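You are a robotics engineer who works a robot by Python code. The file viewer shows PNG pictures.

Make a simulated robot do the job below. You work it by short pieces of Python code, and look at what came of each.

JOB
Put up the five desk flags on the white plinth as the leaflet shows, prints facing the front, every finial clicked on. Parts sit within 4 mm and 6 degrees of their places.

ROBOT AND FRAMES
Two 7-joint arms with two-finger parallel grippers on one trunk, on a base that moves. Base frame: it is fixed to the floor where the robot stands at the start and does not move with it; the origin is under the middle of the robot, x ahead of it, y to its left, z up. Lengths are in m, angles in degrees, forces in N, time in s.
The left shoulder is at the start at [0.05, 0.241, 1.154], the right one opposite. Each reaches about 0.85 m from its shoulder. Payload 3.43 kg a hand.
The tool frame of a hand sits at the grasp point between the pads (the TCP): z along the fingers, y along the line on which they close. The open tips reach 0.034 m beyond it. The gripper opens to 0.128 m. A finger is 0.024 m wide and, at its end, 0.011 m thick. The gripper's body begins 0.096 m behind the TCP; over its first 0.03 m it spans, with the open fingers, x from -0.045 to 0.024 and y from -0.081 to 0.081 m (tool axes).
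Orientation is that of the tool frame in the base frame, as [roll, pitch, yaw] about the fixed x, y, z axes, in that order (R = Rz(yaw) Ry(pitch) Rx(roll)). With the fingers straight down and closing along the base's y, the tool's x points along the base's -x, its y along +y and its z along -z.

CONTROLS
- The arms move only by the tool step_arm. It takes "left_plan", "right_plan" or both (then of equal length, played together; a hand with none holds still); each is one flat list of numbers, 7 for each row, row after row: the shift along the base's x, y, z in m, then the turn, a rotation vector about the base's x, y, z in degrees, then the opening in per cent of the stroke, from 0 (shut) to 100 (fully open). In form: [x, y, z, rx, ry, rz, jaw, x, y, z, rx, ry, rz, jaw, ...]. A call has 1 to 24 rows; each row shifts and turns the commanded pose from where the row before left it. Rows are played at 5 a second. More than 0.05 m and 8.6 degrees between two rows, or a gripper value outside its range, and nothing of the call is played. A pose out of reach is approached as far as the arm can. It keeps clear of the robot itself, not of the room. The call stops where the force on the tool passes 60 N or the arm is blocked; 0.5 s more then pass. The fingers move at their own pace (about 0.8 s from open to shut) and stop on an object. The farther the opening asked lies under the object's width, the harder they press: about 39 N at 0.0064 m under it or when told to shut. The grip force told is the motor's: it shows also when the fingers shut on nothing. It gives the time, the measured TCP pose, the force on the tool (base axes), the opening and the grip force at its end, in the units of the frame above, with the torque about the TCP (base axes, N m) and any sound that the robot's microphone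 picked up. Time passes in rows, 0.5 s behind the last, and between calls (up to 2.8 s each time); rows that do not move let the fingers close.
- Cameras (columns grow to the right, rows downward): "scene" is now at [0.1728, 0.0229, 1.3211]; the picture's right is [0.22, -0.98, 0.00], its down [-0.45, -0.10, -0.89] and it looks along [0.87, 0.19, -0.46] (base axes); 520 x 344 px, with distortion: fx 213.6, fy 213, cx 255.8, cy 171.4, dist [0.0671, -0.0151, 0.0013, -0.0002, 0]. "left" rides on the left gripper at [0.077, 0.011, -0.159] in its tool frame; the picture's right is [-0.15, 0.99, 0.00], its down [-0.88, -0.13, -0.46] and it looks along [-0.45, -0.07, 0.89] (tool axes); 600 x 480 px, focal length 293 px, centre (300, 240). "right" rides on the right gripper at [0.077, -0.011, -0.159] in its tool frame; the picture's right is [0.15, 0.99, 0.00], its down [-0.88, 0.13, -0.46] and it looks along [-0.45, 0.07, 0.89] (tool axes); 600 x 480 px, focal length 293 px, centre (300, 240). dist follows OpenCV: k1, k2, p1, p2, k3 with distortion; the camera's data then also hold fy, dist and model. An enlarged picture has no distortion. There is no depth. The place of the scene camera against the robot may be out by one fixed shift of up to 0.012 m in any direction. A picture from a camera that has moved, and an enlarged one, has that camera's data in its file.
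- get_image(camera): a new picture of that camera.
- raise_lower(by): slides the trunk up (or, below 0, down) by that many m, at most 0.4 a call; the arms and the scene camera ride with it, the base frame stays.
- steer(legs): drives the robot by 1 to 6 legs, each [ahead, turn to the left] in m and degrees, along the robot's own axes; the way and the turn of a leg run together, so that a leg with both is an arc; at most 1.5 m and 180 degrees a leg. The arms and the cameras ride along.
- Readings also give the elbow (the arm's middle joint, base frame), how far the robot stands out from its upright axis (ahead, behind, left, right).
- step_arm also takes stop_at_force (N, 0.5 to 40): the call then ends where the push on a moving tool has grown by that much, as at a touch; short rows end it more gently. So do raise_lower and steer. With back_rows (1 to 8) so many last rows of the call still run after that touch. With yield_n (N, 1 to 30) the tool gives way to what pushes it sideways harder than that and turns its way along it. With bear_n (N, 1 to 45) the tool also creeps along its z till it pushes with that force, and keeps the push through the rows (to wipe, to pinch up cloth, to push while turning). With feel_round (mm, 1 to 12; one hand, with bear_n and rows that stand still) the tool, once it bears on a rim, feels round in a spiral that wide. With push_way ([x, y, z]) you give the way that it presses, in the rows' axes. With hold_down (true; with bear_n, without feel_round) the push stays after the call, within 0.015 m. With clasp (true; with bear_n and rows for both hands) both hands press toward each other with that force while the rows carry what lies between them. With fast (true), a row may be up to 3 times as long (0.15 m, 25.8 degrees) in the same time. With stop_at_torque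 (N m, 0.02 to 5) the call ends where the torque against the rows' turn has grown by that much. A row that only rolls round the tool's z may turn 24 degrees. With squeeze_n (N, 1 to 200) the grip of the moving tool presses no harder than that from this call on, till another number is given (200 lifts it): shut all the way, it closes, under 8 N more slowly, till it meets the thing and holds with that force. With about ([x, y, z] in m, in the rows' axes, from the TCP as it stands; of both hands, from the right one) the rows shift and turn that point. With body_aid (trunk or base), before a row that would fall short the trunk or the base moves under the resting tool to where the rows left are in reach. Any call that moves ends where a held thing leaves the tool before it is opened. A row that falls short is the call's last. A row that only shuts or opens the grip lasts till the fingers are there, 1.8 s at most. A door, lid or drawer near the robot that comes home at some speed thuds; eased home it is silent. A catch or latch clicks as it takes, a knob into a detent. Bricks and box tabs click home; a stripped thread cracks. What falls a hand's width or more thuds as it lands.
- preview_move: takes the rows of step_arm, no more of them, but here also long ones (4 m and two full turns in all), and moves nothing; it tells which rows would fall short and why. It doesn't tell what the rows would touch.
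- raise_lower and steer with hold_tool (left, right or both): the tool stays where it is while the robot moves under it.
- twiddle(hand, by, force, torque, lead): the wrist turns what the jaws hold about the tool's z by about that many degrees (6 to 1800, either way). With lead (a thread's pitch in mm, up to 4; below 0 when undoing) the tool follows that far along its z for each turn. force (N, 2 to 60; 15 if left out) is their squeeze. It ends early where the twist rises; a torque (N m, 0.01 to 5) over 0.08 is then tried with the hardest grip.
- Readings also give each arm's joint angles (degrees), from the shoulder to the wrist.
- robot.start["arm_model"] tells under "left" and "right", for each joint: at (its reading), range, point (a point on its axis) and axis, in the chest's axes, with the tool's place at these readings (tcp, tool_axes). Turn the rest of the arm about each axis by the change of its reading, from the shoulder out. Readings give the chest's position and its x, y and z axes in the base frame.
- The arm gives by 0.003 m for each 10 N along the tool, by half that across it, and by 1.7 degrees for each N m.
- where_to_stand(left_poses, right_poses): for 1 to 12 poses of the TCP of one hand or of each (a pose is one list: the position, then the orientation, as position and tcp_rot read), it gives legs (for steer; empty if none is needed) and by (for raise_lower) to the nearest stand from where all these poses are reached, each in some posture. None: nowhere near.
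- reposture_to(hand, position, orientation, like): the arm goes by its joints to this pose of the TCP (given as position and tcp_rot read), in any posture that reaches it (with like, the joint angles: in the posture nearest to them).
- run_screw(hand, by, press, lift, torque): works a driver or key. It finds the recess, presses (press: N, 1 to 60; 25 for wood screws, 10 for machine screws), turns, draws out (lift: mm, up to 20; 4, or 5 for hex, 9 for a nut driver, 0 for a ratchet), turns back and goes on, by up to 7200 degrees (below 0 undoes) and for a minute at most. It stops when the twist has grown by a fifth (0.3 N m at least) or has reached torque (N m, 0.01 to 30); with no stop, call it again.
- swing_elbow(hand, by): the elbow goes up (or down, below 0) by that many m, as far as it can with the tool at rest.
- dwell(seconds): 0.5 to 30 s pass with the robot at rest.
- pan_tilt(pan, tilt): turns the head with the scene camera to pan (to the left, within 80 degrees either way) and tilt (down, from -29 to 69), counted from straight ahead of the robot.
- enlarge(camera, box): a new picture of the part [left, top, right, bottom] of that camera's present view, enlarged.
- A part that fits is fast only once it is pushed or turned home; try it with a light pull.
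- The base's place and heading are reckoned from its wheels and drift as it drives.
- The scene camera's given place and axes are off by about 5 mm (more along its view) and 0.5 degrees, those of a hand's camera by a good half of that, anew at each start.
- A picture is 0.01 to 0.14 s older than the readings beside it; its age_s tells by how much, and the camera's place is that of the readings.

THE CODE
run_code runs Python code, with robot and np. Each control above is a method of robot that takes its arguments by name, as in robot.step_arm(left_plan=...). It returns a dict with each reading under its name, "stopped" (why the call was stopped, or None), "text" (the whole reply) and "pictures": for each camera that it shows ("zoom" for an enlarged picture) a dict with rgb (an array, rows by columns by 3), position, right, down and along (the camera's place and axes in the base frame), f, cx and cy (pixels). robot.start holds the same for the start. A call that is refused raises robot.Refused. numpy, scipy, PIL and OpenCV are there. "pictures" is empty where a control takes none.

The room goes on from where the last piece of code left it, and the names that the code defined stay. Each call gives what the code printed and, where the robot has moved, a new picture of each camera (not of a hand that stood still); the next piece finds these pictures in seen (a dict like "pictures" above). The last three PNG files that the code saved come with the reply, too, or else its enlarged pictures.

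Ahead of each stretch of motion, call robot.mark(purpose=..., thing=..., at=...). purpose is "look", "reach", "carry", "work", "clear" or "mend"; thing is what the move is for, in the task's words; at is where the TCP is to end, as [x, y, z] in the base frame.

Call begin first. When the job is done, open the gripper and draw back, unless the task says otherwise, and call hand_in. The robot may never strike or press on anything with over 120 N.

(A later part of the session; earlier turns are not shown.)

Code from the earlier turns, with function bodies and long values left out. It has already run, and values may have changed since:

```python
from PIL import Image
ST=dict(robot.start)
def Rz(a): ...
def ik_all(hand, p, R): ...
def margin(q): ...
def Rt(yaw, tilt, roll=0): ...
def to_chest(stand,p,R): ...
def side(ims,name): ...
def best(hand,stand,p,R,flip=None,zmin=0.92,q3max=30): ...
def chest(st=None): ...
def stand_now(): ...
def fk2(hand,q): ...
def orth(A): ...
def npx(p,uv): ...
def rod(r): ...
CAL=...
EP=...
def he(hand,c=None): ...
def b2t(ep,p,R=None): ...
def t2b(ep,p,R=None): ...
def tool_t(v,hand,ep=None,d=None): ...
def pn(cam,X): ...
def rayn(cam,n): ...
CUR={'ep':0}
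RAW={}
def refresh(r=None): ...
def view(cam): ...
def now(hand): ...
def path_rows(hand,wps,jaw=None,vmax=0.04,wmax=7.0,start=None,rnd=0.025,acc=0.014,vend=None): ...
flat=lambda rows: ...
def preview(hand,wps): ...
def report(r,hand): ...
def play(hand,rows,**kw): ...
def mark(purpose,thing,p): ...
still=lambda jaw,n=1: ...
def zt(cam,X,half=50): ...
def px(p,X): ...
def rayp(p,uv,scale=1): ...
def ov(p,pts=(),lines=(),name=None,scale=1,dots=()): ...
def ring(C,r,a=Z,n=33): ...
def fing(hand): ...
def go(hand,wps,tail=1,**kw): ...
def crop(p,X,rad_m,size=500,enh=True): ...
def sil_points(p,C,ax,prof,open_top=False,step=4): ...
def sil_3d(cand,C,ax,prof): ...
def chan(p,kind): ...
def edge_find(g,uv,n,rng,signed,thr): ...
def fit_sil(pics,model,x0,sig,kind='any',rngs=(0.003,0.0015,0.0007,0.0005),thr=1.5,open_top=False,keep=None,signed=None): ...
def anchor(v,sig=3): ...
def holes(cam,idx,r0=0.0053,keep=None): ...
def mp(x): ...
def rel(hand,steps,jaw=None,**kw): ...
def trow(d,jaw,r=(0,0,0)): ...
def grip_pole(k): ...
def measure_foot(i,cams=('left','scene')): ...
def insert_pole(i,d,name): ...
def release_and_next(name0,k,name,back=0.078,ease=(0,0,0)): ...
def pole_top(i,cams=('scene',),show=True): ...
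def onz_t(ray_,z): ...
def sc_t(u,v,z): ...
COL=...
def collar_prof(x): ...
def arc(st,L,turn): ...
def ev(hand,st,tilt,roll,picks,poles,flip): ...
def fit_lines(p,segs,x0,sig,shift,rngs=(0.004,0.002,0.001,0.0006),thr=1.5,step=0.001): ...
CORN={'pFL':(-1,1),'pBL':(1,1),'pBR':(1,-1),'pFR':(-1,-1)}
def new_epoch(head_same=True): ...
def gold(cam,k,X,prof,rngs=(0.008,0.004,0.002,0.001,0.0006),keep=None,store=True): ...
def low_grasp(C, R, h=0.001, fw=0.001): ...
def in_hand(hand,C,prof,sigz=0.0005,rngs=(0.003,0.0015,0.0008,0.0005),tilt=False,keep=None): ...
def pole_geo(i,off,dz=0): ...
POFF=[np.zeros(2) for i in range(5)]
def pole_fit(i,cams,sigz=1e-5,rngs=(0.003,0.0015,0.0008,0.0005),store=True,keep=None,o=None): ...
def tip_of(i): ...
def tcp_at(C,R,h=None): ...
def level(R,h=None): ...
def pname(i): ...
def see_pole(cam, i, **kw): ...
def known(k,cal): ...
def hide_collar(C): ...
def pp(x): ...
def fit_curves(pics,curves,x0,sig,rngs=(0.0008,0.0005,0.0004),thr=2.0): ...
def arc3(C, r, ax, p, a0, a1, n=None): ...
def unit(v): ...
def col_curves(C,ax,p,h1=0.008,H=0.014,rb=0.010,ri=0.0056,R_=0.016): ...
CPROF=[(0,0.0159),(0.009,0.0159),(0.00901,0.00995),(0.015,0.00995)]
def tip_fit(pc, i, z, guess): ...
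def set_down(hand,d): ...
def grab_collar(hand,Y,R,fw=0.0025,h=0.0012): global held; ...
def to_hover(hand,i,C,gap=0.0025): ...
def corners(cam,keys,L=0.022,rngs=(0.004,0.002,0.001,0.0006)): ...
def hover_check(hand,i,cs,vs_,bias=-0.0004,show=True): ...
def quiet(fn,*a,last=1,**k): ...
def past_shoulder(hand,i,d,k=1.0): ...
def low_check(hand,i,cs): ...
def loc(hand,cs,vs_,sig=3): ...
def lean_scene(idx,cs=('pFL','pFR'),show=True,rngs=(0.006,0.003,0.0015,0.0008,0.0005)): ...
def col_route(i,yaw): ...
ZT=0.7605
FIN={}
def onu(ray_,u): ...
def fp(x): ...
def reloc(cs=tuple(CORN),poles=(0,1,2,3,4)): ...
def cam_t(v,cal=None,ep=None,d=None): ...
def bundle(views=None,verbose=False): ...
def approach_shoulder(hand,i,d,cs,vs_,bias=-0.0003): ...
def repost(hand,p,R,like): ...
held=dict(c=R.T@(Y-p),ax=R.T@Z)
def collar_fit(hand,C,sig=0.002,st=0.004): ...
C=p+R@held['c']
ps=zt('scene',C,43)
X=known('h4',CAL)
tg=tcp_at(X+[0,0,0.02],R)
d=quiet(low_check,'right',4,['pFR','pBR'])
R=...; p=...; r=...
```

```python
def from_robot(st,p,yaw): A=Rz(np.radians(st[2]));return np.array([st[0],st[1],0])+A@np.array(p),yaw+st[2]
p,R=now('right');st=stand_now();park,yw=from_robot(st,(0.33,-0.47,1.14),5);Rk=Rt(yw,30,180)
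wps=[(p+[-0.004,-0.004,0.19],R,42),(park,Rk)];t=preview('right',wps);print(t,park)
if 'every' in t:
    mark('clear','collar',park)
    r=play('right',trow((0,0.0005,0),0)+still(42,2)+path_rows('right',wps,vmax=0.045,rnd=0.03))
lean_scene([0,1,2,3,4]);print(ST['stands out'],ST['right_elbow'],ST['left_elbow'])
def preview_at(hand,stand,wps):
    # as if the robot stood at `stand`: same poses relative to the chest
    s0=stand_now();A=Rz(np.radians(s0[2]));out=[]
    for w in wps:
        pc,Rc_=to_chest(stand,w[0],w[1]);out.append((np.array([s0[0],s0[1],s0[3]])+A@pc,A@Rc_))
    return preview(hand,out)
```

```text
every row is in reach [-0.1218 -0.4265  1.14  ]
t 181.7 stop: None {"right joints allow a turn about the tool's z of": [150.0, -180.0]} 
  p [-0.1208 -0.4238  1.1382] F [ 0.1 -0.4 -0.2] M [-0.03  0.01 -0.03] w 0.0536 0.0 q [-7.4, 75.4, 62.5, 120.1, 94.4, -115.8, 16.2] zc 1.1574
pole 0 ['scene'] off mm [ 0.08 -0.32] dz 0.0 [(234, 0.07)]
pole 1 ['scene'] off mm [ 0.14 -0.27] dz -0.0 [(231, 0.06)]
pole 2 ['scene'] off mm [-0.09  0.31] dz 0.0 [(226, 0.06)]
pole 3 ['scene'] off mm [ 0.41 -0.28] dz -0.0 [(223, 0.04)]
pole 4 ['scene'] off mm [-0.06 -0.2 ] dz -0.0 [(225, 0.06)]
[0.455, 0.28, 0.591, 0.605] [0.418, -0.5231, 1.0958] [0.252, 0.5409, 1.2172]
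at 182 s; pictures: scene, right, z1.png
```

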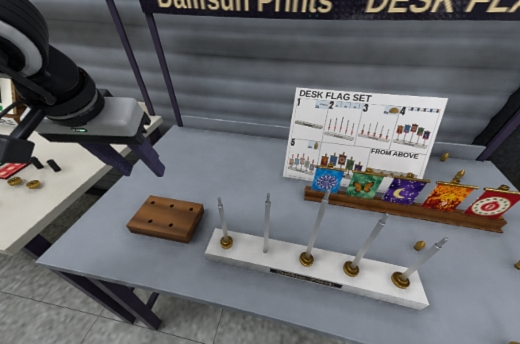

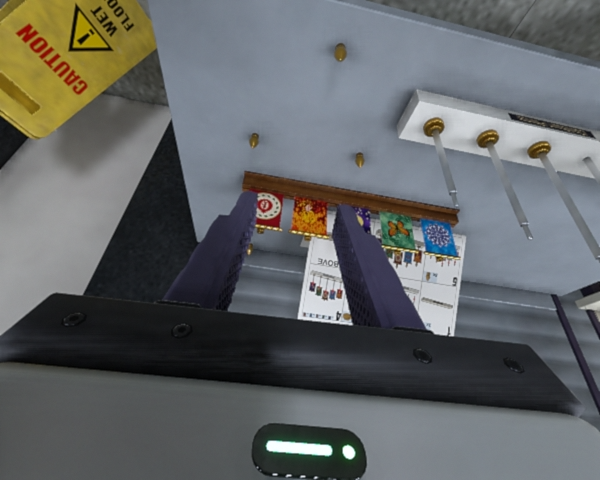

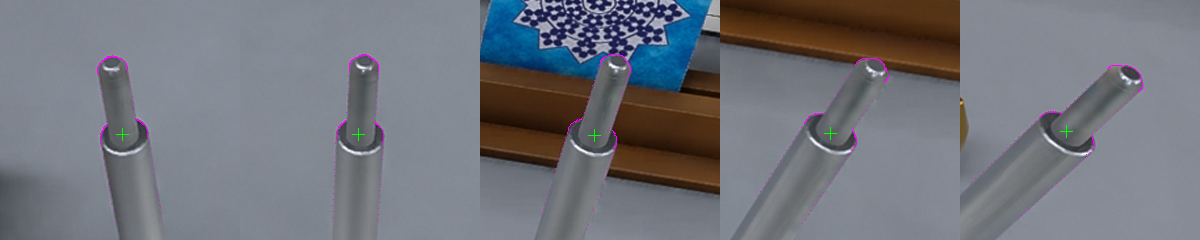

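```python
mark('clear','poles',now('right')[0])
r=robot.swing_elbow(hand='right',by=0.11);refresh(r);report(r,'right');print(ST['right_elbow'])
def stand_for(sh,phi,zc=1.157):
    o=Rz(np.radians(phi))@[0.05,-0.2411,0];return (sh[0]-o[0],sh[1]-o[1],phi,zc)
def seq_c5():
    R1=Rt(60,35,180);g=low_grasp(np.array([0.38,-0.456,ZT]),R1);R2=Rt(25,35,180)
    return [(g+[0,-0.02,0.22],R1),(g,R1),(g+[0,0,0.2],R1),((0.12,-0.1,1.11),Rt(40,35,180)),((-0.01,0.09,1.06),R2),((-0.01,0.09,0.83),R2),((-0.01,0.09,1.08),R2)]
FV={'blue':-0.047,'green':-0.149,'purple':-0.251,'orange':-0.353,'red':-0.455};FI={'orange':0,'blue':1,'red':2,'green':3,'purple':4}
def seq_flag(k,b):
    R=Rt(90,b,180);i=FI[k];o=-0.02*R[:,2];s=known('V%d'%i,CAL)
    return [(np.array([0.25,FV[k],1.0])+o,R),(np.array([0.25,FV[k],0.885])+o,R),(np.array([0.23,FV[k],1.0])+o,R),(s+[0.05,0,0.16]+o,R),(s+[0,0,0.16]+o,R),(s+o,R),(s+[0,0,0.12]+o,R)]
for phi in(50,60,70):
    st=stand_for((-0.20,-0.37),phi);print(phi,np.round(st,3))
    print('  c5',preview_at('right',st,seq_c5())[:200])
    for k,b in(('orange',20),('blue',10),('red',5),('green',0),('purple',0)): print('  ',k,preview_at('right',st,seq_flag(k,b))[:150])
```

```text
t 183.4 stop: None {'right hand out of reach, approached as far as the arm can': 'row 1'} 
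  p [-0.1207 -0.4237  1.1383] F [ 0.1 -0.6 -0.2] M [-0.02 -0.02  0.  ] w 0.0536 0.0 q [-60.3, 77.2, 106.9, 119.7, 100.9, -103.6, 14.6] zc 1.1545
[0.3761, -0.5376, 1.1359]
50 [-0.417 -0.253 50.     1.157]
  c5 right hand would fall short: row 5, 6, 7 (row 5: joint 1, 2 at its end (1 is at the shoulder); short by 0.065 m and 4.0 degrees; another posture of the arm reaches the last pose; with body_aid the rob
   orange right hand would fall short: row 4, 5, 6, 7 (row 4: joint 1, 2 at its end (1 is at the shoulder); short by 0.094 m and 0.0 degrees; another posture of
   blue right hand would fall short: row 4, 5, 6, 7 (row 4: joint 1, 2 at its end (1 is at the shoulder); short by 0.083 m and 0.0 degrees; another posture of
   red right hand would fall short: row 5 (row 5: joint 2 at its end (1 is at the shoulder); short by 0.021 m and 0.0 degrees; another posture of the arm rea
   green every row is in reach
   purple every row is in reach
60 [-0.434 -0.293 60.     1.157]
  c5 right hand would fall short: row 5, 6, 7 (row 5: joint 1, 2 at its end (1 is at the shoulder); short by 0.02 m and 1.0 degrees; another posture of the arm reaches the last pose; with body_aid the robo
   orange right hand would fall short: row 4, 5, 6, 7 (row 4: joint 1, 2 at its end (1 is at the shoulder); short by 0.049 m and 0.0 degrees; another posture of
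   blue right hand would fall short: row 4, 5 (row 4: joint 1, 2 at its end (1 is at the shoulder); short by 0.015 m and 0.0 degrees; another posture of the a
   red right hand would fall short: row 3, 4 (row 3: joint 1, 6 at its end (1 is at the shoulder); short by 0.006 m and 0.0 degrees; another posture of the a
   green every row is in reach
   purple every row is in reach
70 [-0.444 -0.335 70.     1.157]
  c5 right hand would fall short: row 6, 7 (row 6: joint 1, 2 at its end (1 is at the shoulder); short by 0.094 m and 0.0 degrees; another posture of the arm reaches the last pose; with body_aid the robot 
   orange right hand would fall short: row 5 (row 5: joint 1, 2 at its end (1 is at the shoulder); short by 0.02 m and 0.0 degrees; another posture of the arm r
   blue every row is in reach
   red right hand would fall short: row 1, 3, 4, 5, 6 (row 1: joint 1, 6 at its end (1 is at the shoulder); short by 0.129 m and 11.0 degrees; another postur
   green every row is in reach
   purple right hand would fall short: row 4, 5, 6 (row 4: joint 1, 6 at its end (1 is at the shoulder); short by 0.17 m and 0.0 degrees; another posture of the
at 183 s; pictures: scene
```

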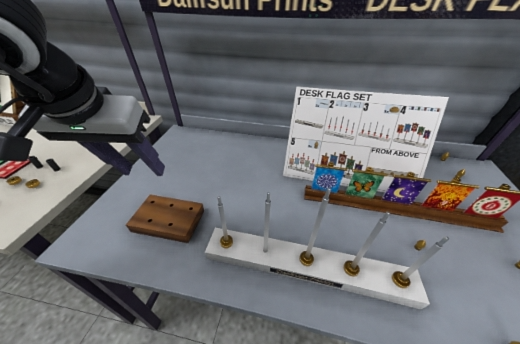

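```python
st=stand_now();q0=np.array(ST['right_joint angles']);c,A=chest()
park,yw=from_robot(st,(0.45,-0.40,1.14),12);Rk=Rt(yw,30,180);print(park,yw)
pc_,Rc_=to_chest(st,park,Rk);q,el,w=ik_all('right',pc_,Rc_)
for qq,e in zip(q,el):
    if qq[5]<0 and margin(qq)>10 and qq[1]<85 and qq[2]<0 and qq[0]>0:
        path=np.array([b2t(EP[CUR['ep']],c+A@fk2('right',q0+(qq-q0)*t)[0]) for t in np.linspace(0,1,13)])
        print(qq.round(),e.round(2),np.linalg.norm(path-np.linspace(path[0],path[-1],13),axis=1).max().round(3),path.min(0).round(2),path.max(0).round(2))
for phi in(35,45):
    s3=stand_for((-0.20,-0.37),phi);print(phi,np.round(s3,3))
    for nm,seq in [('c5',seq_c5())]+[(k,seq_flag(k,b)) for k,b in(('orange',20),('blue',10),('red',5),('green',0),('purple',0))]:
        print('  ',nm,[round(best('right',s3,p_,R_,-1,q3max=0)[0]) for p_,R_ in seq])
```

```text
[-0.0005 -0.3593  1.14  ] 10.037988934861083
[  76.   76.  -35.  109.   90. -101.   18.] [ 0.14 -0.54 -0.  ] 0.027 [-0.12 -0.42  1.11] [ 0.   -0.36  1.14]
[ 89.  79. -51. 109.  93. -97.  18.] [ 0.12 -0.54  0.01] 0.032 [-0.12 -0.42  1.12] [ 0.   -0.35  1.14]
[110.  81. -75. 109.  96. -93.  17.] [ 0.11 -0.54  0.03] 0.048 [-0.12 -0.42  1.12] [ 0.   -0.34  1.14]
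[ 136.   81. -104.  109.   99.  -89.   17.] [ 0.1  -0.54  0.04] 0.07 [-0.12 -0.42  1.12] [ 0.   -0.32  1.14]
[ 158.   79. -128.  109.  101.  -85.   16.] [ 0.09 -0.54  0.06] 0.094 [-0.12 -0.42  1.11] [ 0.01 -0.3   1.14]
35 [-0.379 -0.201 35.     1.157]
   c5 [15, 27, 13, 19, 27, 26, 27]
   orange [11, 13, 3, 21, 21, 26, 23]
   blue [33, 41, 34, 29, 29, 35, 31]
   red [5, -98, -98, 24, 24, 38, 30]
   green [28, 36, 27, 23, 23, 26, 28]
   purple [23, 28, 23, 19, 20, 9, 18]
45 [-0.406 -0.235 45.     1.157]
   c5 [-98, 14, -98, 19, 34, 33, 33]
   orange [-98, -98, -98, 30, 31, 36, 33]
   blue [33, 41, 33, 28, 31, 40, 34]
   red [-98, -98, -98, 23, 24, 35, 27]
   green [25, 33, 26, 20, 20, 26, 25]
   purple [20, 19, 19, 15, 15, 9, 18]
at 183 s; pictures: none, as the robot has not moved
```

```python
def head(pan,tilt):
    old=EP[CUR['ep']];chest_=CUR['sp']-old['off']
    r=robot.pan_tilt(pan=pan,tilt=tilt);refresh(r);off=CUR['sp']-chest_
    EP.append(dict(T=old['T'].copy(),off=off.copy(),off0=off.copy(),sig=0.0003,A=orth(np.array(ST['chest axes']).T)));CUR['ep']=len(EP)-1;CUR['views']={}
    print(ST['head pan, tilt'],off-(CUR['sp']-np.array(ST['chest position'])))
mark('look','floor to the right',now('right')[0])
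head(-78,48)
Image.fromarray(RAW['scene']['rgb']).resize((1040,688),Image.LANCZOS).save('z1.png')
```

```text
[-77.9, 48.0] [0.0006 0.0006 0.0011]
at 185 s; pictures: scene, z1.png
```

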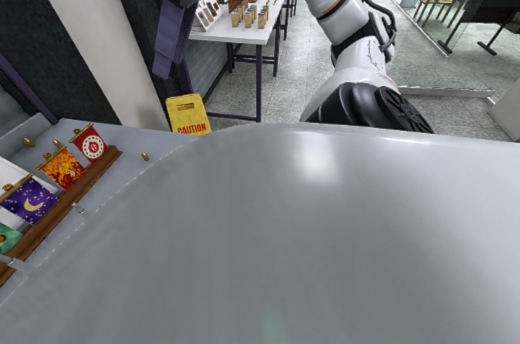

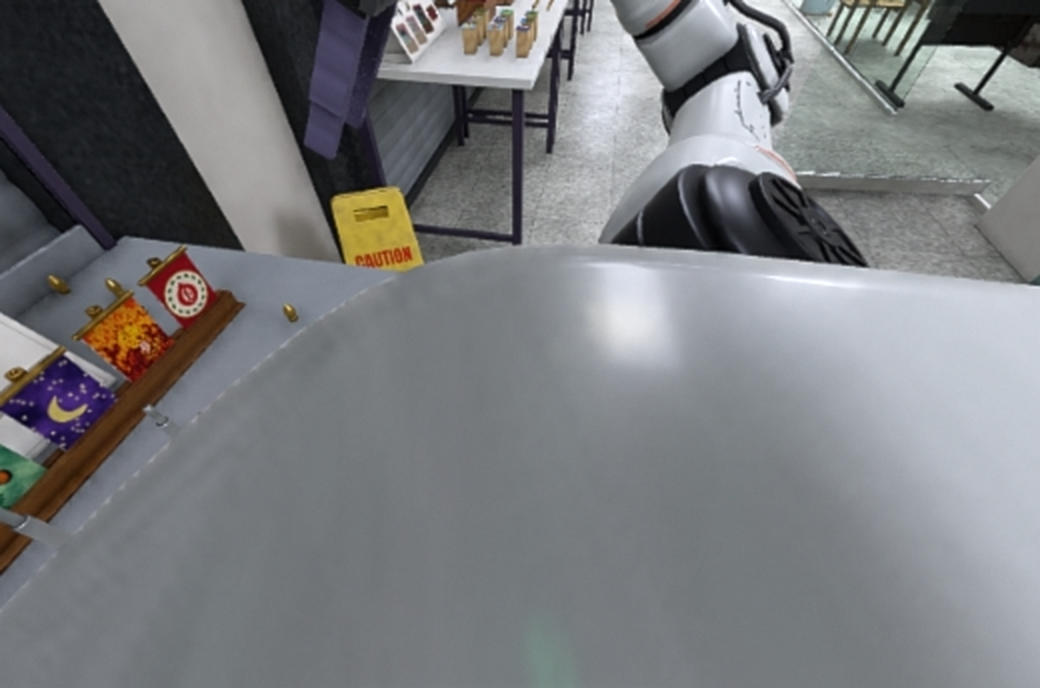

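```python
st=stand_now();legs=[[0,92],[-0.32,0],[0.03,-40],[0.075,-17]]
for L,t in legs: st=arc(st,L,t);print(np.round(st,3))
mark('reach','fifth collar',(0.36,-0.47,0.80))
r=robot.steer(legs=legs);refresh(r);new_epoch();print(r['text'][:200]);report(r,'right');print(stand_now(),r['stands out'])
head(-8,45)
```

```text
[-0.436  0.056 90.038  1.156]
[-0.436 -0.264 90.038  1.156]
[-0.426 -0.236 50.038  1.156]
[-0.37  -0.186 33.038  1.156]
t: 194.6
left_position: [0.4049, 0.3046, 1.0303]
left_tcp_rot: [179.6, 20.3, -119.6]
left_ft_force: [-0.2, 1.0, -0.5]
left_ft_torque: [-0.02, -0.01, 0.0]
left_grip_width: 0.054
left_finger_force: 0.1

t 194.6 stop: None  
  p [ 0.1547 -0.4059  1.138 ] F [ 0.1  0.4 -0.3] M [0.01 0.02 0.  ] w 0.0536 0.0 q [-59.6, 77.3, 106.3, 119.7, 100.8, -103.8, 14.6] zc 1.1544
(np.float64(-0.37520419145746176), np.float64(-0.18575011362783161), np.float64(32.304627736423136), np.float64(1.1545)) [0.455, 0.28, 0.591, 0.606]
[-7.9, 45.1] [0.0013 0.0012 0.0001]
at 196 s; pictures: scene, right, left
```

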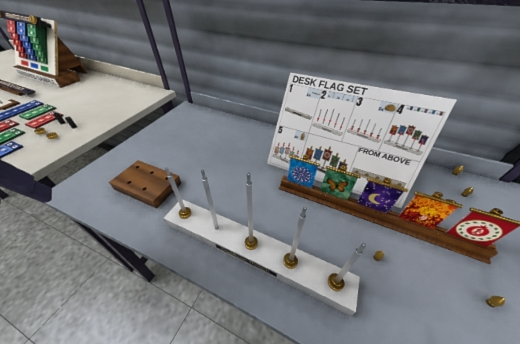

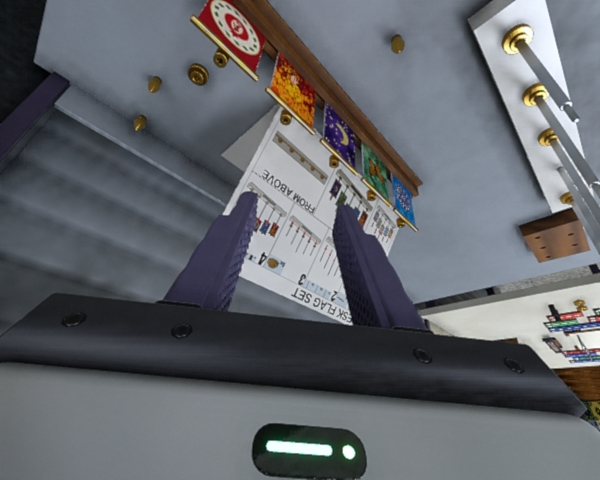

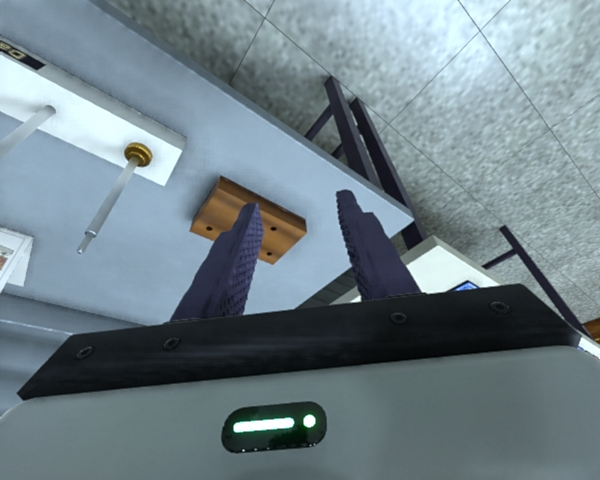

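```python
ims=[]
for k in CORN:
    X=known(k,CAL);p=zt('scene',X,43);ims.append(ov(crop(p,X,0.04,300,False),[X]))
side(ims,'z1.png')
reloc()
corners('left',['pFL','pBL']);corners('right',['pBR'])
for cam,idx in(('left',[0]),('right',[4]),('scene',range(5))):
    v=view(cam)
    for i in idx:
        S,pics=pole_fit(i,[cam],store=False) if cam!='scene' else quiet(pole_fit,i,[cam],store=False,last=1);v['obs']['V%d'%i]=pn(cam_t(v),S)
bundle(verbose=True)
Y=onz_t(rayn(cam_t(view('right')),(np.array([197.5,73.5])-[300,240])/293.3),ZT+0.008);Y[2]=ZT
Y,pc=gold('right','c5',Y,CPROF);COL['c5']=Y;print(stand_now())
```

```text
['pFL', 'pBL'] shift [ 0.0015 -0.0062 -0.0049] cost 0.0
['pFL', 'pBL'] shift [-0.0013 -0.0003 -0.0059] cost 0.1
pole 0 ['scene'] off mm [-0.02 -0.35] dz 0.0 [(225, 0.06)]
pole 1 ['scene'] off mm [-0.3  -0.24] dz -0.0 [(218, 0.07)]
pole 2 ['scene'] off mm [-1.03  0.33] dz -0.0 [(234, 0.08)]
pole 3 ['scene'] off mm [-0.69 -0.35] dz -0.0 [(226, 0.05)]
pole 4 ['scene'] off mm [-1.49 -0.16] dz -0.0 [(219, 0.05)]
left pFL [-2.   -1.65] (38, 38, 0.02) True
left pBL [-2.23 -1.76] (38, 38, 0.02) True
right pBR [-2.78 -1.92] (38, 38, 0.02) True
pole 0 ['left'] off mm [-2.53 -2.  ] dz -0.0 [(281, 0.15)]
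pole 4 ['right'] off mm [ 0.1  -2.49] dz -0.0 [(74, 0.18)]
pole 0 ['scene'] off mm [-0.01 -0.35] dz 0.0 [(226, 0.06)]
pole 1 ['scene'] off mm [-0.3  -0.24] dz -0.0 [(218, 0.06)]
pole 2 ['scene'] off mm [-1.03  0.33] dz -0.0 [(232, 0.07)]
pole 3 ['scene'] off mm [-0.69 -0.35] dz -0.0 [(226, 0.05)]
pole 4 ['scene'] off mm [-1.49 -0.16] dz -0.0 [(219, 0.05)]
scene 196.4 rms 0.51 d [-0. -0. -0.] [-0.  0.  0.]
left 196.4 rms 0.51 d [0.3 0.1 0.1] [-0.02 -0.04  0.01]
right 196.4 rms 4.21 d [-0.1  0.   0.1] [ 0.02 -0.04  0.03]
cost 132.1 ('left', array([ 1.4,  0.9, -1.5]), array([ 0.01, -0.1 , -0.02])) ('right', array([1.9, 1.5, 2.2]), array([0.02, 0.21, 0.17])) ('scene', array([-0.8,  0.1,  4.1]), array([-0.29, -0.04,  0.08])) [10.8122 -5.0458 -1.5082]
[0.0116 0.0338 0.0009] [0.0982] [0.7958] [(array([0.6615, 0.056 , 0.2711]), array([-0.0001, -0.0001, -0.0002]))]
right c5 [ 0.3703 -0.4518  0.7605] [(158, 0.07)]
(np.float64(-0.3751470537839807), np.float64(-0.18555844911293856), np.float64(32.28037439151415), np.float64(1.1545))
at 196 s; pictures: z1.png
```

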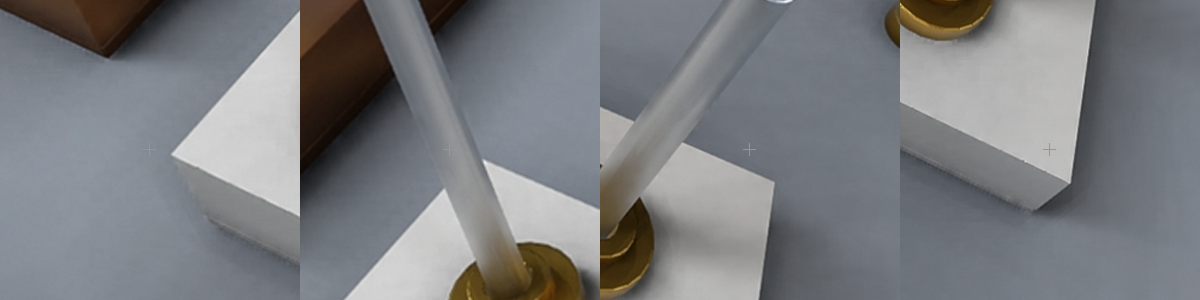

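```python
del view('right')['obs']['V4'];corners('scene',['pBR','pFR']);corners('right',['pBR'])
bundle(verbose=True)
COL['c5']=onz_t(rayn(cam_t(view('right')),view('right')['obs']['c5']),ZT);print(COL['c5'])
q1=zt('right',np.array([0.25,FV['red'],0.885]),50);q2=zt('scene',np.array([0.25,FV['red'],0.885]),43);q3=zt('right',np.array([0.25,FV['orange'],0.885]),50)
side([ov(q1,scale=1.2),ov(q3,scale=1.2)],'z1.png');ov(q2,name='z2.png',scale=2)
```

```text
scene pBR [-0.25 -0.08] (38, 38, 0.02) True
scene pFR [-0.21 -0.04] (38, 38, 0.01) True
right pBR [-0.21 -0.09] (38, 38, 0.02) True
scene 196.4 rms 0.46 d [-0. -0. -0.] [-0.  0.  0.]
left 196.4 rms 0.49 d [0.2 0.1 0.1] [-0.02 -0.03  0.01]
right 196.4 rms 0.1 d [-0.   0.1  0. ] [ 0.01  0.01 -0.  ]
cost 115.3 ('left', array([ 1.4,  0.9, -1.6]), array([ 0.01, -0.1 , -0.02])) ('right', array([1.7, 1.5, 2.1]), array([0.08, 0.22, 0.19])) ('scene', array([-1.2,  0.6,  4.4]), array([-0.28, -0.03,  0.09])) [10.8392 -5.4286 -1.0173]
[0.0116 0.0338 0.0009] [0.0982] [0.7959] [(array([0.6612, 0.0559, 0.2706]), array([-0.0001, -0.0002, -0.0002]))]
[ 0.3702 -0.4518  0.7605]
at 196 s; pictures: z1.png, z2.png
```

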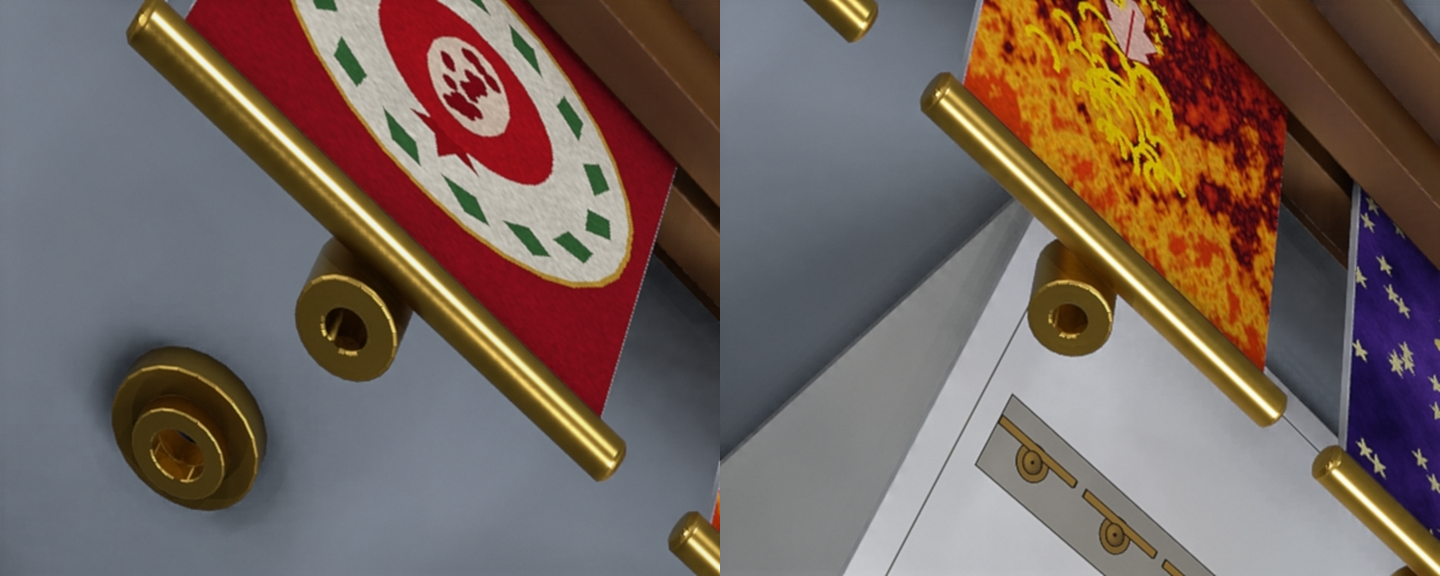

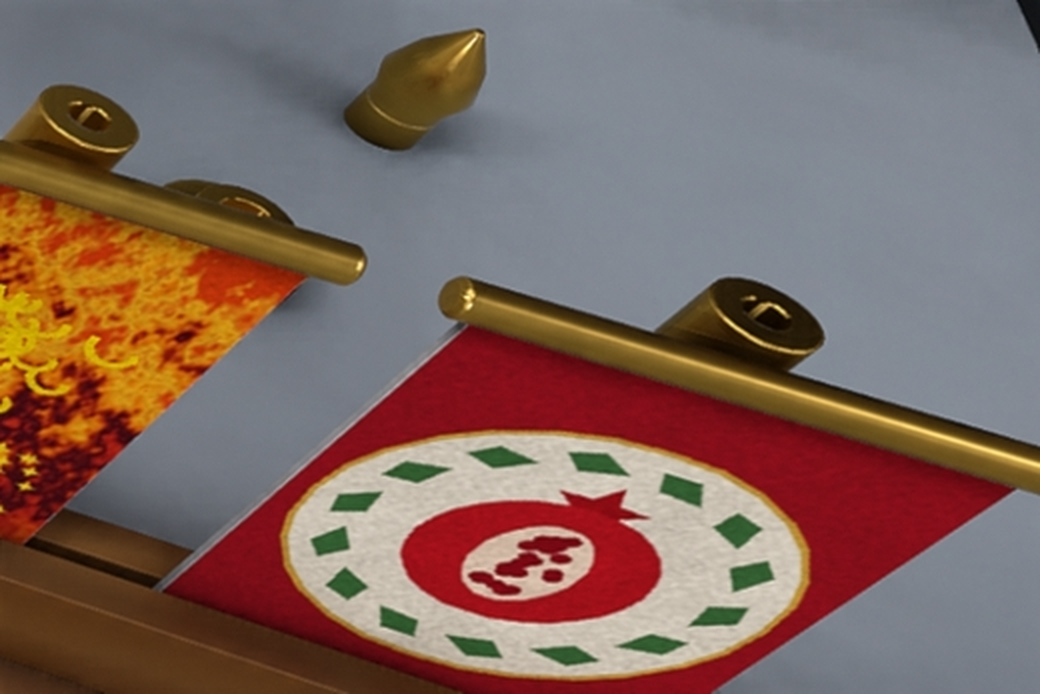

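```python
import inspect
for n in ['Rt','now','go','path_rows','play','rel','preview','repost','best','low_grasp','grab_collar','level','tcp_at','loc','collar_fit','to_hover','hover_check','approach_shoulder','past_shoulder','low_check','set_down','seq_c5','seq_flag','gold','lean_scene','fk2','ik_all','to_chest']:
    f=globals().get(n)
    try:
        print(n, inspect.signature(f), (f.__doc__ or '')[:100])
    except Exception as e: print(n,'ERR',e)
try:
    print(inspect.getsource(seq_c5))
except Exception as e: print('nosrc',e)
print(now('right')); print(now('left')); print(stand_now()); print(POFF)
```

```text
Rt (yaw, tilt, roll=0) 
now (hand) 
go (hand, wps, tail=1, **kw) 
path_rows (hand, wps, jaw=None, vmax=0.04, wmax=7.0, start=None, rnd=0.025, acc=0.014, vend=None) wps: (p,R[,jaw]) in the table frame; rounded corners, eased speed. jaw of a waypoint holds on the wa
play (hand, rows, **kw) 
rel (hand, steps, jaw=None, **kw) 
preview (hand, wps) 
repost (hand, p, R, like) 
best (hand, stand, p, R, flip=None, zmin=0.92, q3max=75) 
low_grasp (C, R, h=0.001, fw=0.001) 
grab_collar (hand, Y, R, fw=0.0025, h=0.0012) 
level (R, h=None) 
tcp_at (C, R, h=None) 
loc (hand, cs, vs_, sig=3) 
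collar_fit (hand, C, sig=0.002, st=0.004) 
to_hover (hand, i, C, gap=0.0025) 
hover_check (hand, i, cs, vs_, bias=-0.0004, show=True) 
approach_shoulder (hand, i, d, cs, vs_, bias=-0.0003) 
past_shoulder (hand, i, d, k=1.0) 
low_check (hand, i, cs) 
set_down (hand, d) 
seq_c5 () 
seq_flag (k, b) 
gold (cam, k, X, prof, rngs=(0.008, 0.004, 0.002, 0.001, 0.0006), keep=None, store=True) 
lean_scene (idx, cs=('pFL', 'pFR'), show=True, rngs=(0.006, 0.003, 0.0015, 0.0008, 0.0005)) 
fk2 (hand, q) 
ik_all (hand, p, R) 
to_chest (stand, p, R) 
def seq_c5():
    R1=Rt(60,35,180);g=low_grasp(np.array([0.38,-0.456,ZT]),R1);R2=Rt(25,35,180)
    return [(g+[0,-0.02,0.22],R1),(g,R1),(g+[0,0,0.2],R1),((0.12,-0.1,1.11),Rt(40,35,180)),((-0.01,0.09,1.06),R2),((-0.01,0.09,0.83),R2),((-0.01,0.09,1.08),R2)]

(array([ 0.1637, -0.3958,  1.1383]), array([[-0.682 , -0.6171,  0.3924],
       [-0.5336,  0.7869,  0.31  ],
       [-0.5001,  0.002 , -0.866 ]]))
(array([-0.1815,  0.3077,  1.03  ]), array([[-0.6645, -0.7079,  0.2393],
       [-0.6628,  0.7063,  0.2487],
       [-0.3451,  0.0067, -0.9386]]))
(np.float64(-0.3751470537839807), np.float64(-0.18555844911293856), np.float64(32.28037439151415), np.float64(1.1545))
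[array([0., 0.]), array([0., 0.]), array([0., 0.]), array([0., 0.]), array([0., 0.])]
at 196 s; pictures: none, as the robot has not moved
```

```python
C5=np.array([0.3702,-0.4518,0.7605])
st=stand_now()
for yaw in (30,40,50,60,70,80):
  for tilt in (25,35,45):
    R=Rt(yaw,tilt,180);g=low_grasp(C5,R,h=0.0012,fw=0.0025)
    s,q=best('right',st,g,R,-1,q3max=0); s2,q2=best('right',st,g,R,1,q3max=30)
    print(yaw,tilt,round(s,1),None if q is None else q.round(0),round(s2,1),None if q2 is None else q2.round(0))
```

```text
30 25 27.7 [ 12.  62.  -2.  70.  67. -67. -16.] 17.9 [  16.   46.   20.   70. -134.   81.  154.]
30 35 18.2 [ -7.  72.  -1.  77.  82. -44. -14.] 16.8 [   2.   48.   23.   77. -123.   67.  155.]
30 45 6.6 [-26.  83.  -4.  80. 110. -16. -26.] 19.5 [ -10.   50.   25.   80. -112.   51.  152.]
40 25 27.3 [ 16.  63.  -4.  65.  73. -68. -31.] 27.3 [  17.   52.   12.   65. -122.   78.  145.]
40 35 20.7 [ -1.  69.  -1.  70.  91. -50. -35.] 29.3 [   3.   55.   16.   70. -108.   65.  143.]
40 45 12.8 [-16.  77.  -5.  72. 122. -30. -53.] 32.6 [-10.  57.  18.  72. -93.  50. 135.]
50 25 29.4 [ 21.  61.  -4.  58.  74. -73. -46.] 35.4 [  22.   53.    9.   58. -118.   80.  131.]
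50 35 25.4 [  8.  65.  -0.  61.  91. -61. -52.] 33.0 [  10.   55.   15.   61. -106.   71.  127.]
50 45 20.4 [ -3.  70.  -3.  61. 117. -48. -66.] 32.7 [ -0.  57.  16.  61. -87.  60. 118.]
60 25 33.5 [ 28.  57.  -1.  50.  70. -80. -62.] 33.5 [  28.   57.   -1.   50. -110.   80.  118.]
60 35 29.3 [ 19.  61.  -1.  50.  88. -71. -68.] 35.4 [  20.   55.   12.   50. -105.   78.  111.]
60 45 26.5 [ 13.  63.  -4.  47. 109. -65. -79.] 34.2 [ 14.  56.  14.  47. -90.  73. 102.]
70 25 32.4 [ 38.  57.  -8.  39.  72. -83. -76.] 32.4 [  38.   57.   -8.   39. -108.   83.  104.]
70 35 32.4 [ 34.  57.  -4.  34.  83. -81. -85.] 32.4 [  34.   56.    1.   34. -102.   82.   95.]
70 45 19.9 [ 37.  56.  -1.  22.  89. -82. -97.] 19.9 [  40.   51.   27.   22. -121.   88.   81.]
80 25 20.9 [ 51.  52.  -5.  23.  59. -87. -94.] 20.9 [  52.   48.   14.   23. -141.   90.   83.]
80 35 -99 None -99 None
80 45 -99 None -99 None
at 196 s; pictures: none, as the robot has not moved
```

```python
from PIL import Image
for c,nm in (('scene','z1.png'),('right','z2.png')):
    im=robot.get_image(camera=c)['pictures'][c]['rgb']; Image.fromarray(im).resize((im.shape[1]*2,im.shape[0]*2),Image.LANCZOS).save(nm)
```

```text
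at 196 s; pictures: z1.png, z2.png
```

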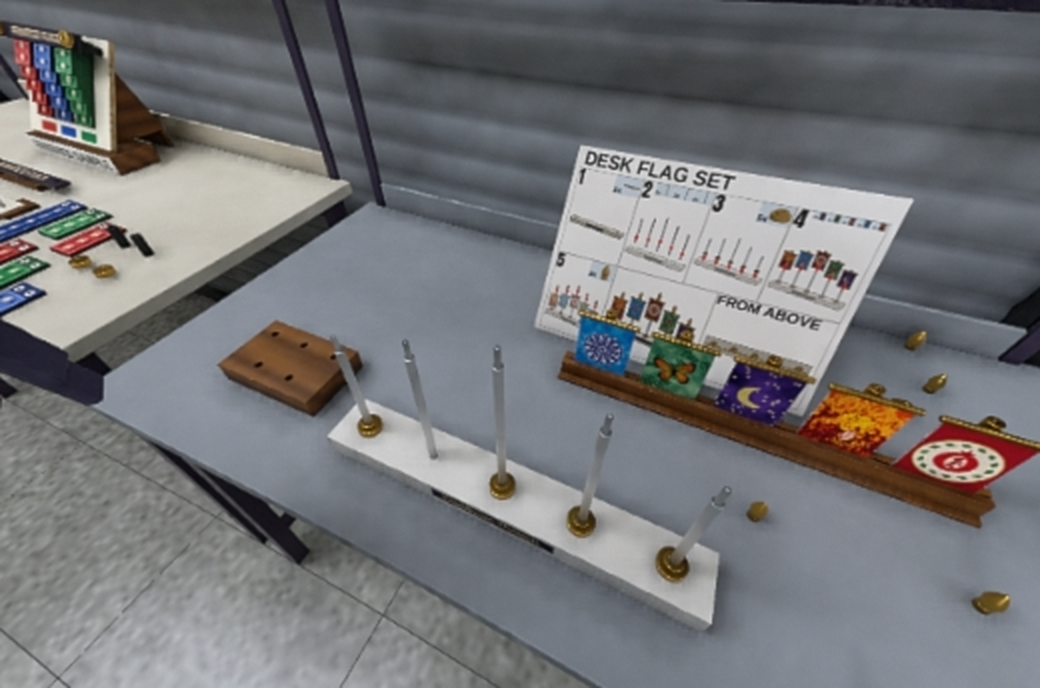

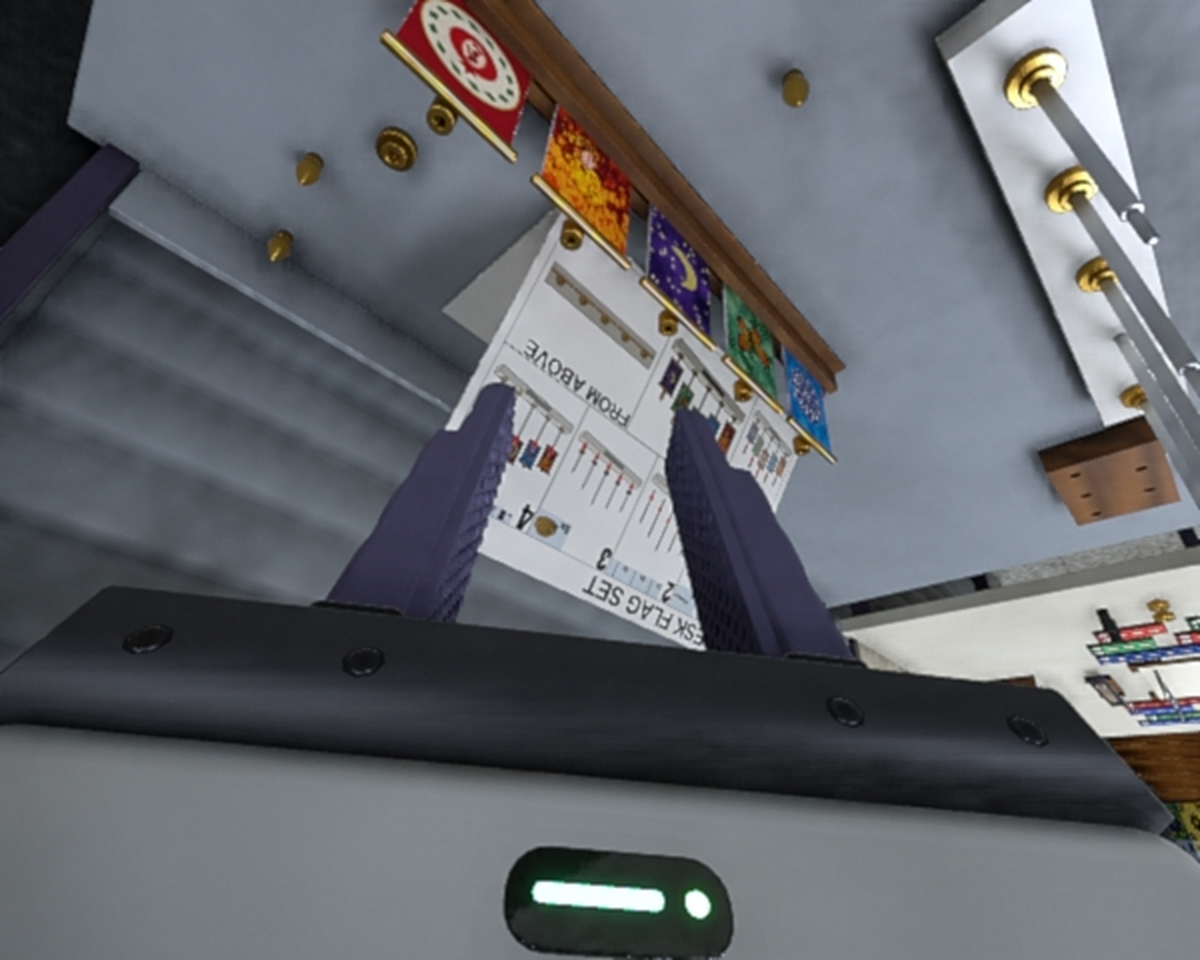

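```python
def hand_boxes(hand,w):
    s=-1 if hand=='right' else 1
    B={'body':((-0.045,0.024),(-max(0.066,w/2+0.017),max(0.066,w/2+0.017)),(-0.20,-0.096)),
       'cam':((0.02,0.115),(s*0.011-0.026,s*0.011+0.026),(-0.195,-0.135)),
       'wrist':((-0.05,0.05),(-0.05,0.05),(-0.28,-0.19))}
    for sg in(-1,1):
        B['tip%d'%sg]=((-0.012,0.012),tuple(sorted((sg*w/2,sg*(w/2+0.014)))),(0.0,0.034))
        B['fin%d'%sg]=((-0.016,0.016),tuple(sorted((sg*w/2,sg*(w/2+0.03)))),(-0.096,0.0))
    return B
def clear(hand,p,R,w,obs):
    out={}
    for on,X in obs.items():
        Y=(X-p)@R;b=None
        for bn,bx in hand_boxes(hand,w).items():
            lo=np.array([a[0] for a in bx]);hi=np.array([a[1] for a in bx])
            d=np.linalg.norm(np.maximum(0,np.maximum(lo-Y,Y-hi)),axis=1).min()
            if b is None or d<b[0]: b=(round(float(d),3),bn)
        out[on]=b
    return out
def boxpts(u,v,z,st=0.004):
    return np.array(np.meshgrid(*[np.linspace(a,b,max(2,int((b-a)/st)+1)) for a,b in(u,v,z)])).reshape(3,-1).T
def flagpts(v,u=0.243,zb=0.884): return np.vstack([boxpts((u-.004,u+.004),(v-.045,v+.045),(zb-.12,zb+.004)),boxpts((u+.005,u+.023),(v-.009,v+.009),(zb-.008,zb+.006))])
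def finpts(X): return boxpts((X[0]-.009,X[0]+.009),(X[1]-.009,X[1]+.009),(ZT,ZT+.036))
OBS={'red':flagpts(FV['red']),'orange':flagpts(FV['orange']),'f5':finpts((0.436,-0.497)),'rack':boxpts((0.217,0.275),(-0.51,-0.01),(ZT,0.79),0.008)}
print(FV,FIN)
for yaw in (55,60,65,70,75):
  for tilt in (30,35):
    R=Rt(yaw,tilt,180);g=low_grasp(C5,R,h=0.0012,fw=0.0025);s,q=best('right',st,g,R,-1,q3max=0)
    print(yaw,tilt,clear('right',g,R,0.054,OBS),round(s,1),None if q is None else q.round(0))
```

```text
{'blue': -0.047, 'green': -0.149, 'purple': -0.251, 'orange': -0.353, 'red': -0.455} {'f4': array([ 0.5288, -0.485 ,  0.7605]), 'f5': array([ 0.4356, -0.4966,  0.7605]), 'f1': array([ 0.113 , -0.283 ,  0.7605]), 'f2': array([ 0.1182, -0.4976,  0.7605]), 'f3': array([-0.066 , -0.3781,  0.7605])}
55 30 {'red': (0.012, 'body'), 'orange': (0.066, 'body'), 'f5': (0.012, 'fin-1'), 'rack': (0.033, 'fin1')} 29.3 [ 18.  61.  -1.  55.  81. -71. -56.]
55 35 {'red': (0.008, 'body'), 'orange': (0.067, 'body'), 'f5': (0.013, 'fin-1'), 'rack': (0.03, 'fin1')} 27.4 [ 13.  63.  -0.  56.  90. -66. -60.]
60 30 {'red': (0.018, 'body'), 'orange': (0.069, 'body'), 'f5': (0.011, 'fin-1'), 'rack': (0.033, 'fin1')} 31.2 [ 23.  59.  -0.  50.  79. -76. -64.]
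60 35 {'red': (0.017, 'body'), 'orange': (0.071, 'body'), 'f5': (0.012, 'fin-1'), 'rack': (0.03, 'fin1')} 29.3 [ 19.  61.  -1.  50.  88. -71. -68.]
65 30 {'red': (0.023, 'body'), 'orange': (0.072, 'body'), 'f5': (0.01, 'fin-1'), 'rack': (0.033, 'fin1')} 32.9 [ 29.  57.  -0.  44.  76. -80. -72.]
65 35 {'red': (0.023, 'body'), 'orange': (0.075, 'body'), 'f5': (0.01, 'fin-1'), 'rack': (0.031, 'fin1')} 31.0 [ 26.  59.  -2.  43.  86. -76. -76.]
70 30 {'red': (0.028, 'body'), 'orange': (0.075, 'body'), 'f5': (0.009, 'fin-1'), 'rack': (0.033, 'fin1')} 32.9 [ 35.  57.  -6.  37.  77. -81. -80.]
70 35 {'red': (0.028, 'body'), 'orange': (0.078, 'fin1'), 'f5': (0.009, 'fin-1'), 'rack': (0.031, 'fin1')} 32.4 [ 34.  57.  -4.  34.  83. -81. -85.]
75 30 {'red': (0.032, 'body'), 'orange': (0.078, 'fin1'), 'f5': (0.007, 'fin-1'), 'rack': (0.034, 'fin1')} 26.3 [ 43.  54.  -3.  28.  69. -85. -89.]
75 35 {'red': (0.032, 'body'), 'orange': (0.078, 'fin1'), 'f5': (0.007, 'fin-1'), 'rack': (0.033, 'fin1')} 19.3 [ 46.  55.  -4.  21.  74. -85. -95.]
at 196 s; pictures: none, as the robot has not moved
```

```python
R1=Rt(66,35,180);g=low_grasp(C5,R1,h=0.0012,fw=0.0025);pre=g+[0,-0.01,0.17]
s,q=best('right',st,pre,R1,-1,q3max=0);print(s,q)
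q0=np.array(ST['right_joint angles'],float)
def from_chest(stand,p,R):
    u,v,ph,zc=stand;A=Rz(np.radians(ph));return A@p+[u,v,zc],A@R
OBS['leaflet']=boxpts((0.31,0.5),(-0.30,0.09),(ZT,0.97),0.02)
OBS['poles']=np.vstack([boxpts((-0.005,0.005),(v-.005,v+.005),(0.8,z+0.023),0.01) for v,z in zip((.196,.098,0,-.098,-.196),(.946,.981,1.016,.981,.946))])
for t in np.linspace(0,1,9):
    p,R=from_chest(st,*fk2('right',q0+(q-q0)*t));c=clear('right',p,R,0.054,OBS)
    print(round(t,2),p.round(3),R[:,2].round(2),min(c.items(),key=lambda kv:kv[1][0]))
print(preview('right',[(pre,R1),(g,R1)]))
```

```text
20.31091226620447 [ 38.6348  69.6891  -3.1735  52.3957  85.8422 -92.8629 -63.5251]
0.0 [ 0.151 -0.405  1.138] [ 0.4   0.3  -0.87] ('leaflet', (0.219, 'tip-1'))
0.12 [ 0.183 -0.425  1.132] [ 0.38  0.37 -0.85] ('leaflet', (0.205, 'tip1'))
0.25 [ 0.215 -0.443  1.117] [ 0.36  0.43 -0.82] ('leaflet', (0.188, 'tip1'))
0.38 [ 0.246 -0.457  1.096] [ 0.34  0.48 -0.8 ] ('red', (0.167, 'tip-1'))
0.5 [ 0.275 -0.466  1.069] [ 0.32  0.52 -0.79] ('red', (0.146, 'tip-1'))
0.62 [ 0.302 -0.47   1.04 ] [ 0.3   0.55 -0.78] ('red', (0.121, 'tip1'))
0.75 [ 0.325 -0.471  1.012] [ 0.27  0.56 -0.78] ('red', (0.097, 'tip1'))
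0.88 [ 0.347 -0.471  0.986] [ 0.25  0.55 -0.8 ] ('red', (0.081, 'tip1'))
1.0 [ 0.365 -0.473  0.966] [ 0.23  0.52 -0.82] ('red', (0.078, 'tip1'))
right hand would fall short: row 2 (row 2: joint 1, 5 at its end (1 is at the shoulder); short by 0.049 m and 0.0 degrees; another posture of the arm reaches the last pose; with body_aid the robot looks for a place from which the rows are in reach)
at 196 s; pictures: scene
```

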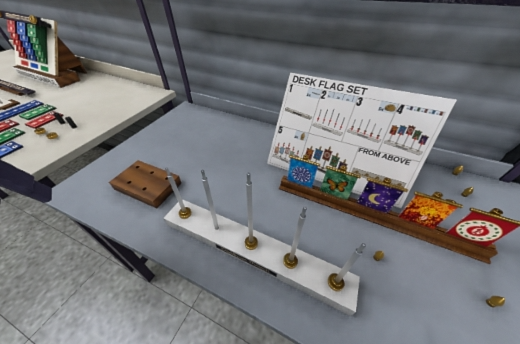

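```python
mark('reach','fifth collar',g)
r=repost('right',pre,R1,q)
Y,pc=gold('right','c5',C5,CPROF,store=False)
ov(crop(pc,Y,0.04,500,False),[Y],dots=pc['dots'],name='z1.png')
print(preview('right',[(g,R1)]))
```

```text
t 199.9 stop: None  
  p [ 0.3644 -0.4734  0.9671] F [-0.2  0.4  0.7] M [-0.01 -0.01 -0.03] w 0.0536 0.0 q [27.3, 72.1, 5.3, 56.8, 89.0, -92.2, -61.9] zc 1.1554
  err [-0.7 -0.2  0.8] [0.06 0.2  0.18]
right c5 [ 0.3713 -0.4522  0.7605] [(166, 0.06)]
every row is in reach
at 200 s; pictures: scene, right, z1.png
```

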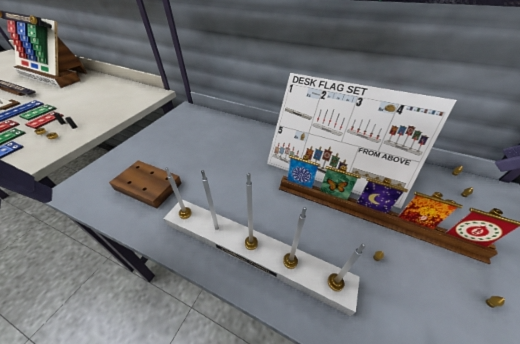

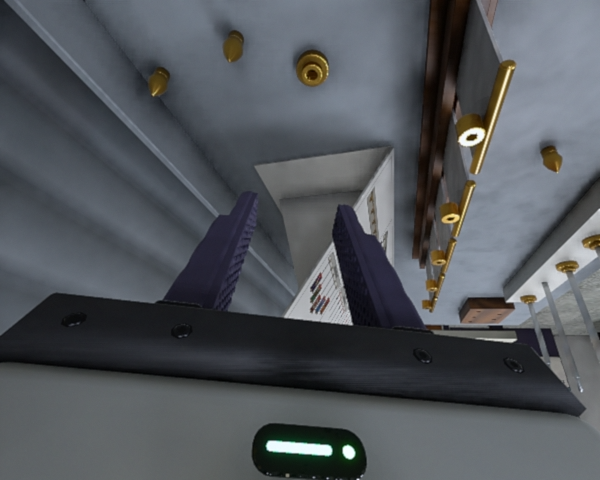

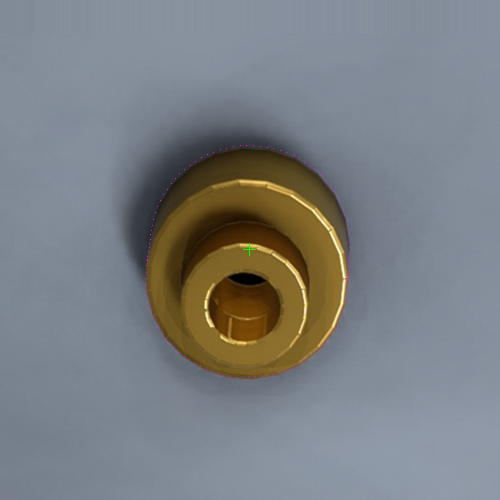

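```python
FP={}
for k in ('red','orange','purple'):
    FP[k,'A']=zt('right',np.array([0.25,FV[k],0.875]),70 if k=='red' else 50)
FP['red','A2']=zt('right',np.array([0.25,FV['red']-0.01,0.84]),110)
FP['red','Ar']=zt('right',np.array([0.257,FV['red'],0.885]),50)
ov(FP['red','A2'],name='z1.png');ov(FP['red','Ar'],name='z2.png');ov(FP['orange','A'],name='z3.png')
for k in('f4','f5','f1'):
    Y_,p_=gold('right',k,FIN[k],fp(*FPAR) if 'FPAR' in globals() else [(0,.0073),(.0084,.0073),(.0196,.0087),(.028,.0054),(.0355,.001)],store=False);FP[k,'A']=p_
```

```text
right f4 [ 0.5276 -0.4832  0.7605] [(221, 0.12)]
right f5 [ 0.4344 -0.4945  0.7605] [(218, 0.13)]
right f1 [ 0.1165 -0.2808  0.7605] [(216, 0.1)]
at 200 s; pictures: z1.png, z2.png, z3.png
```

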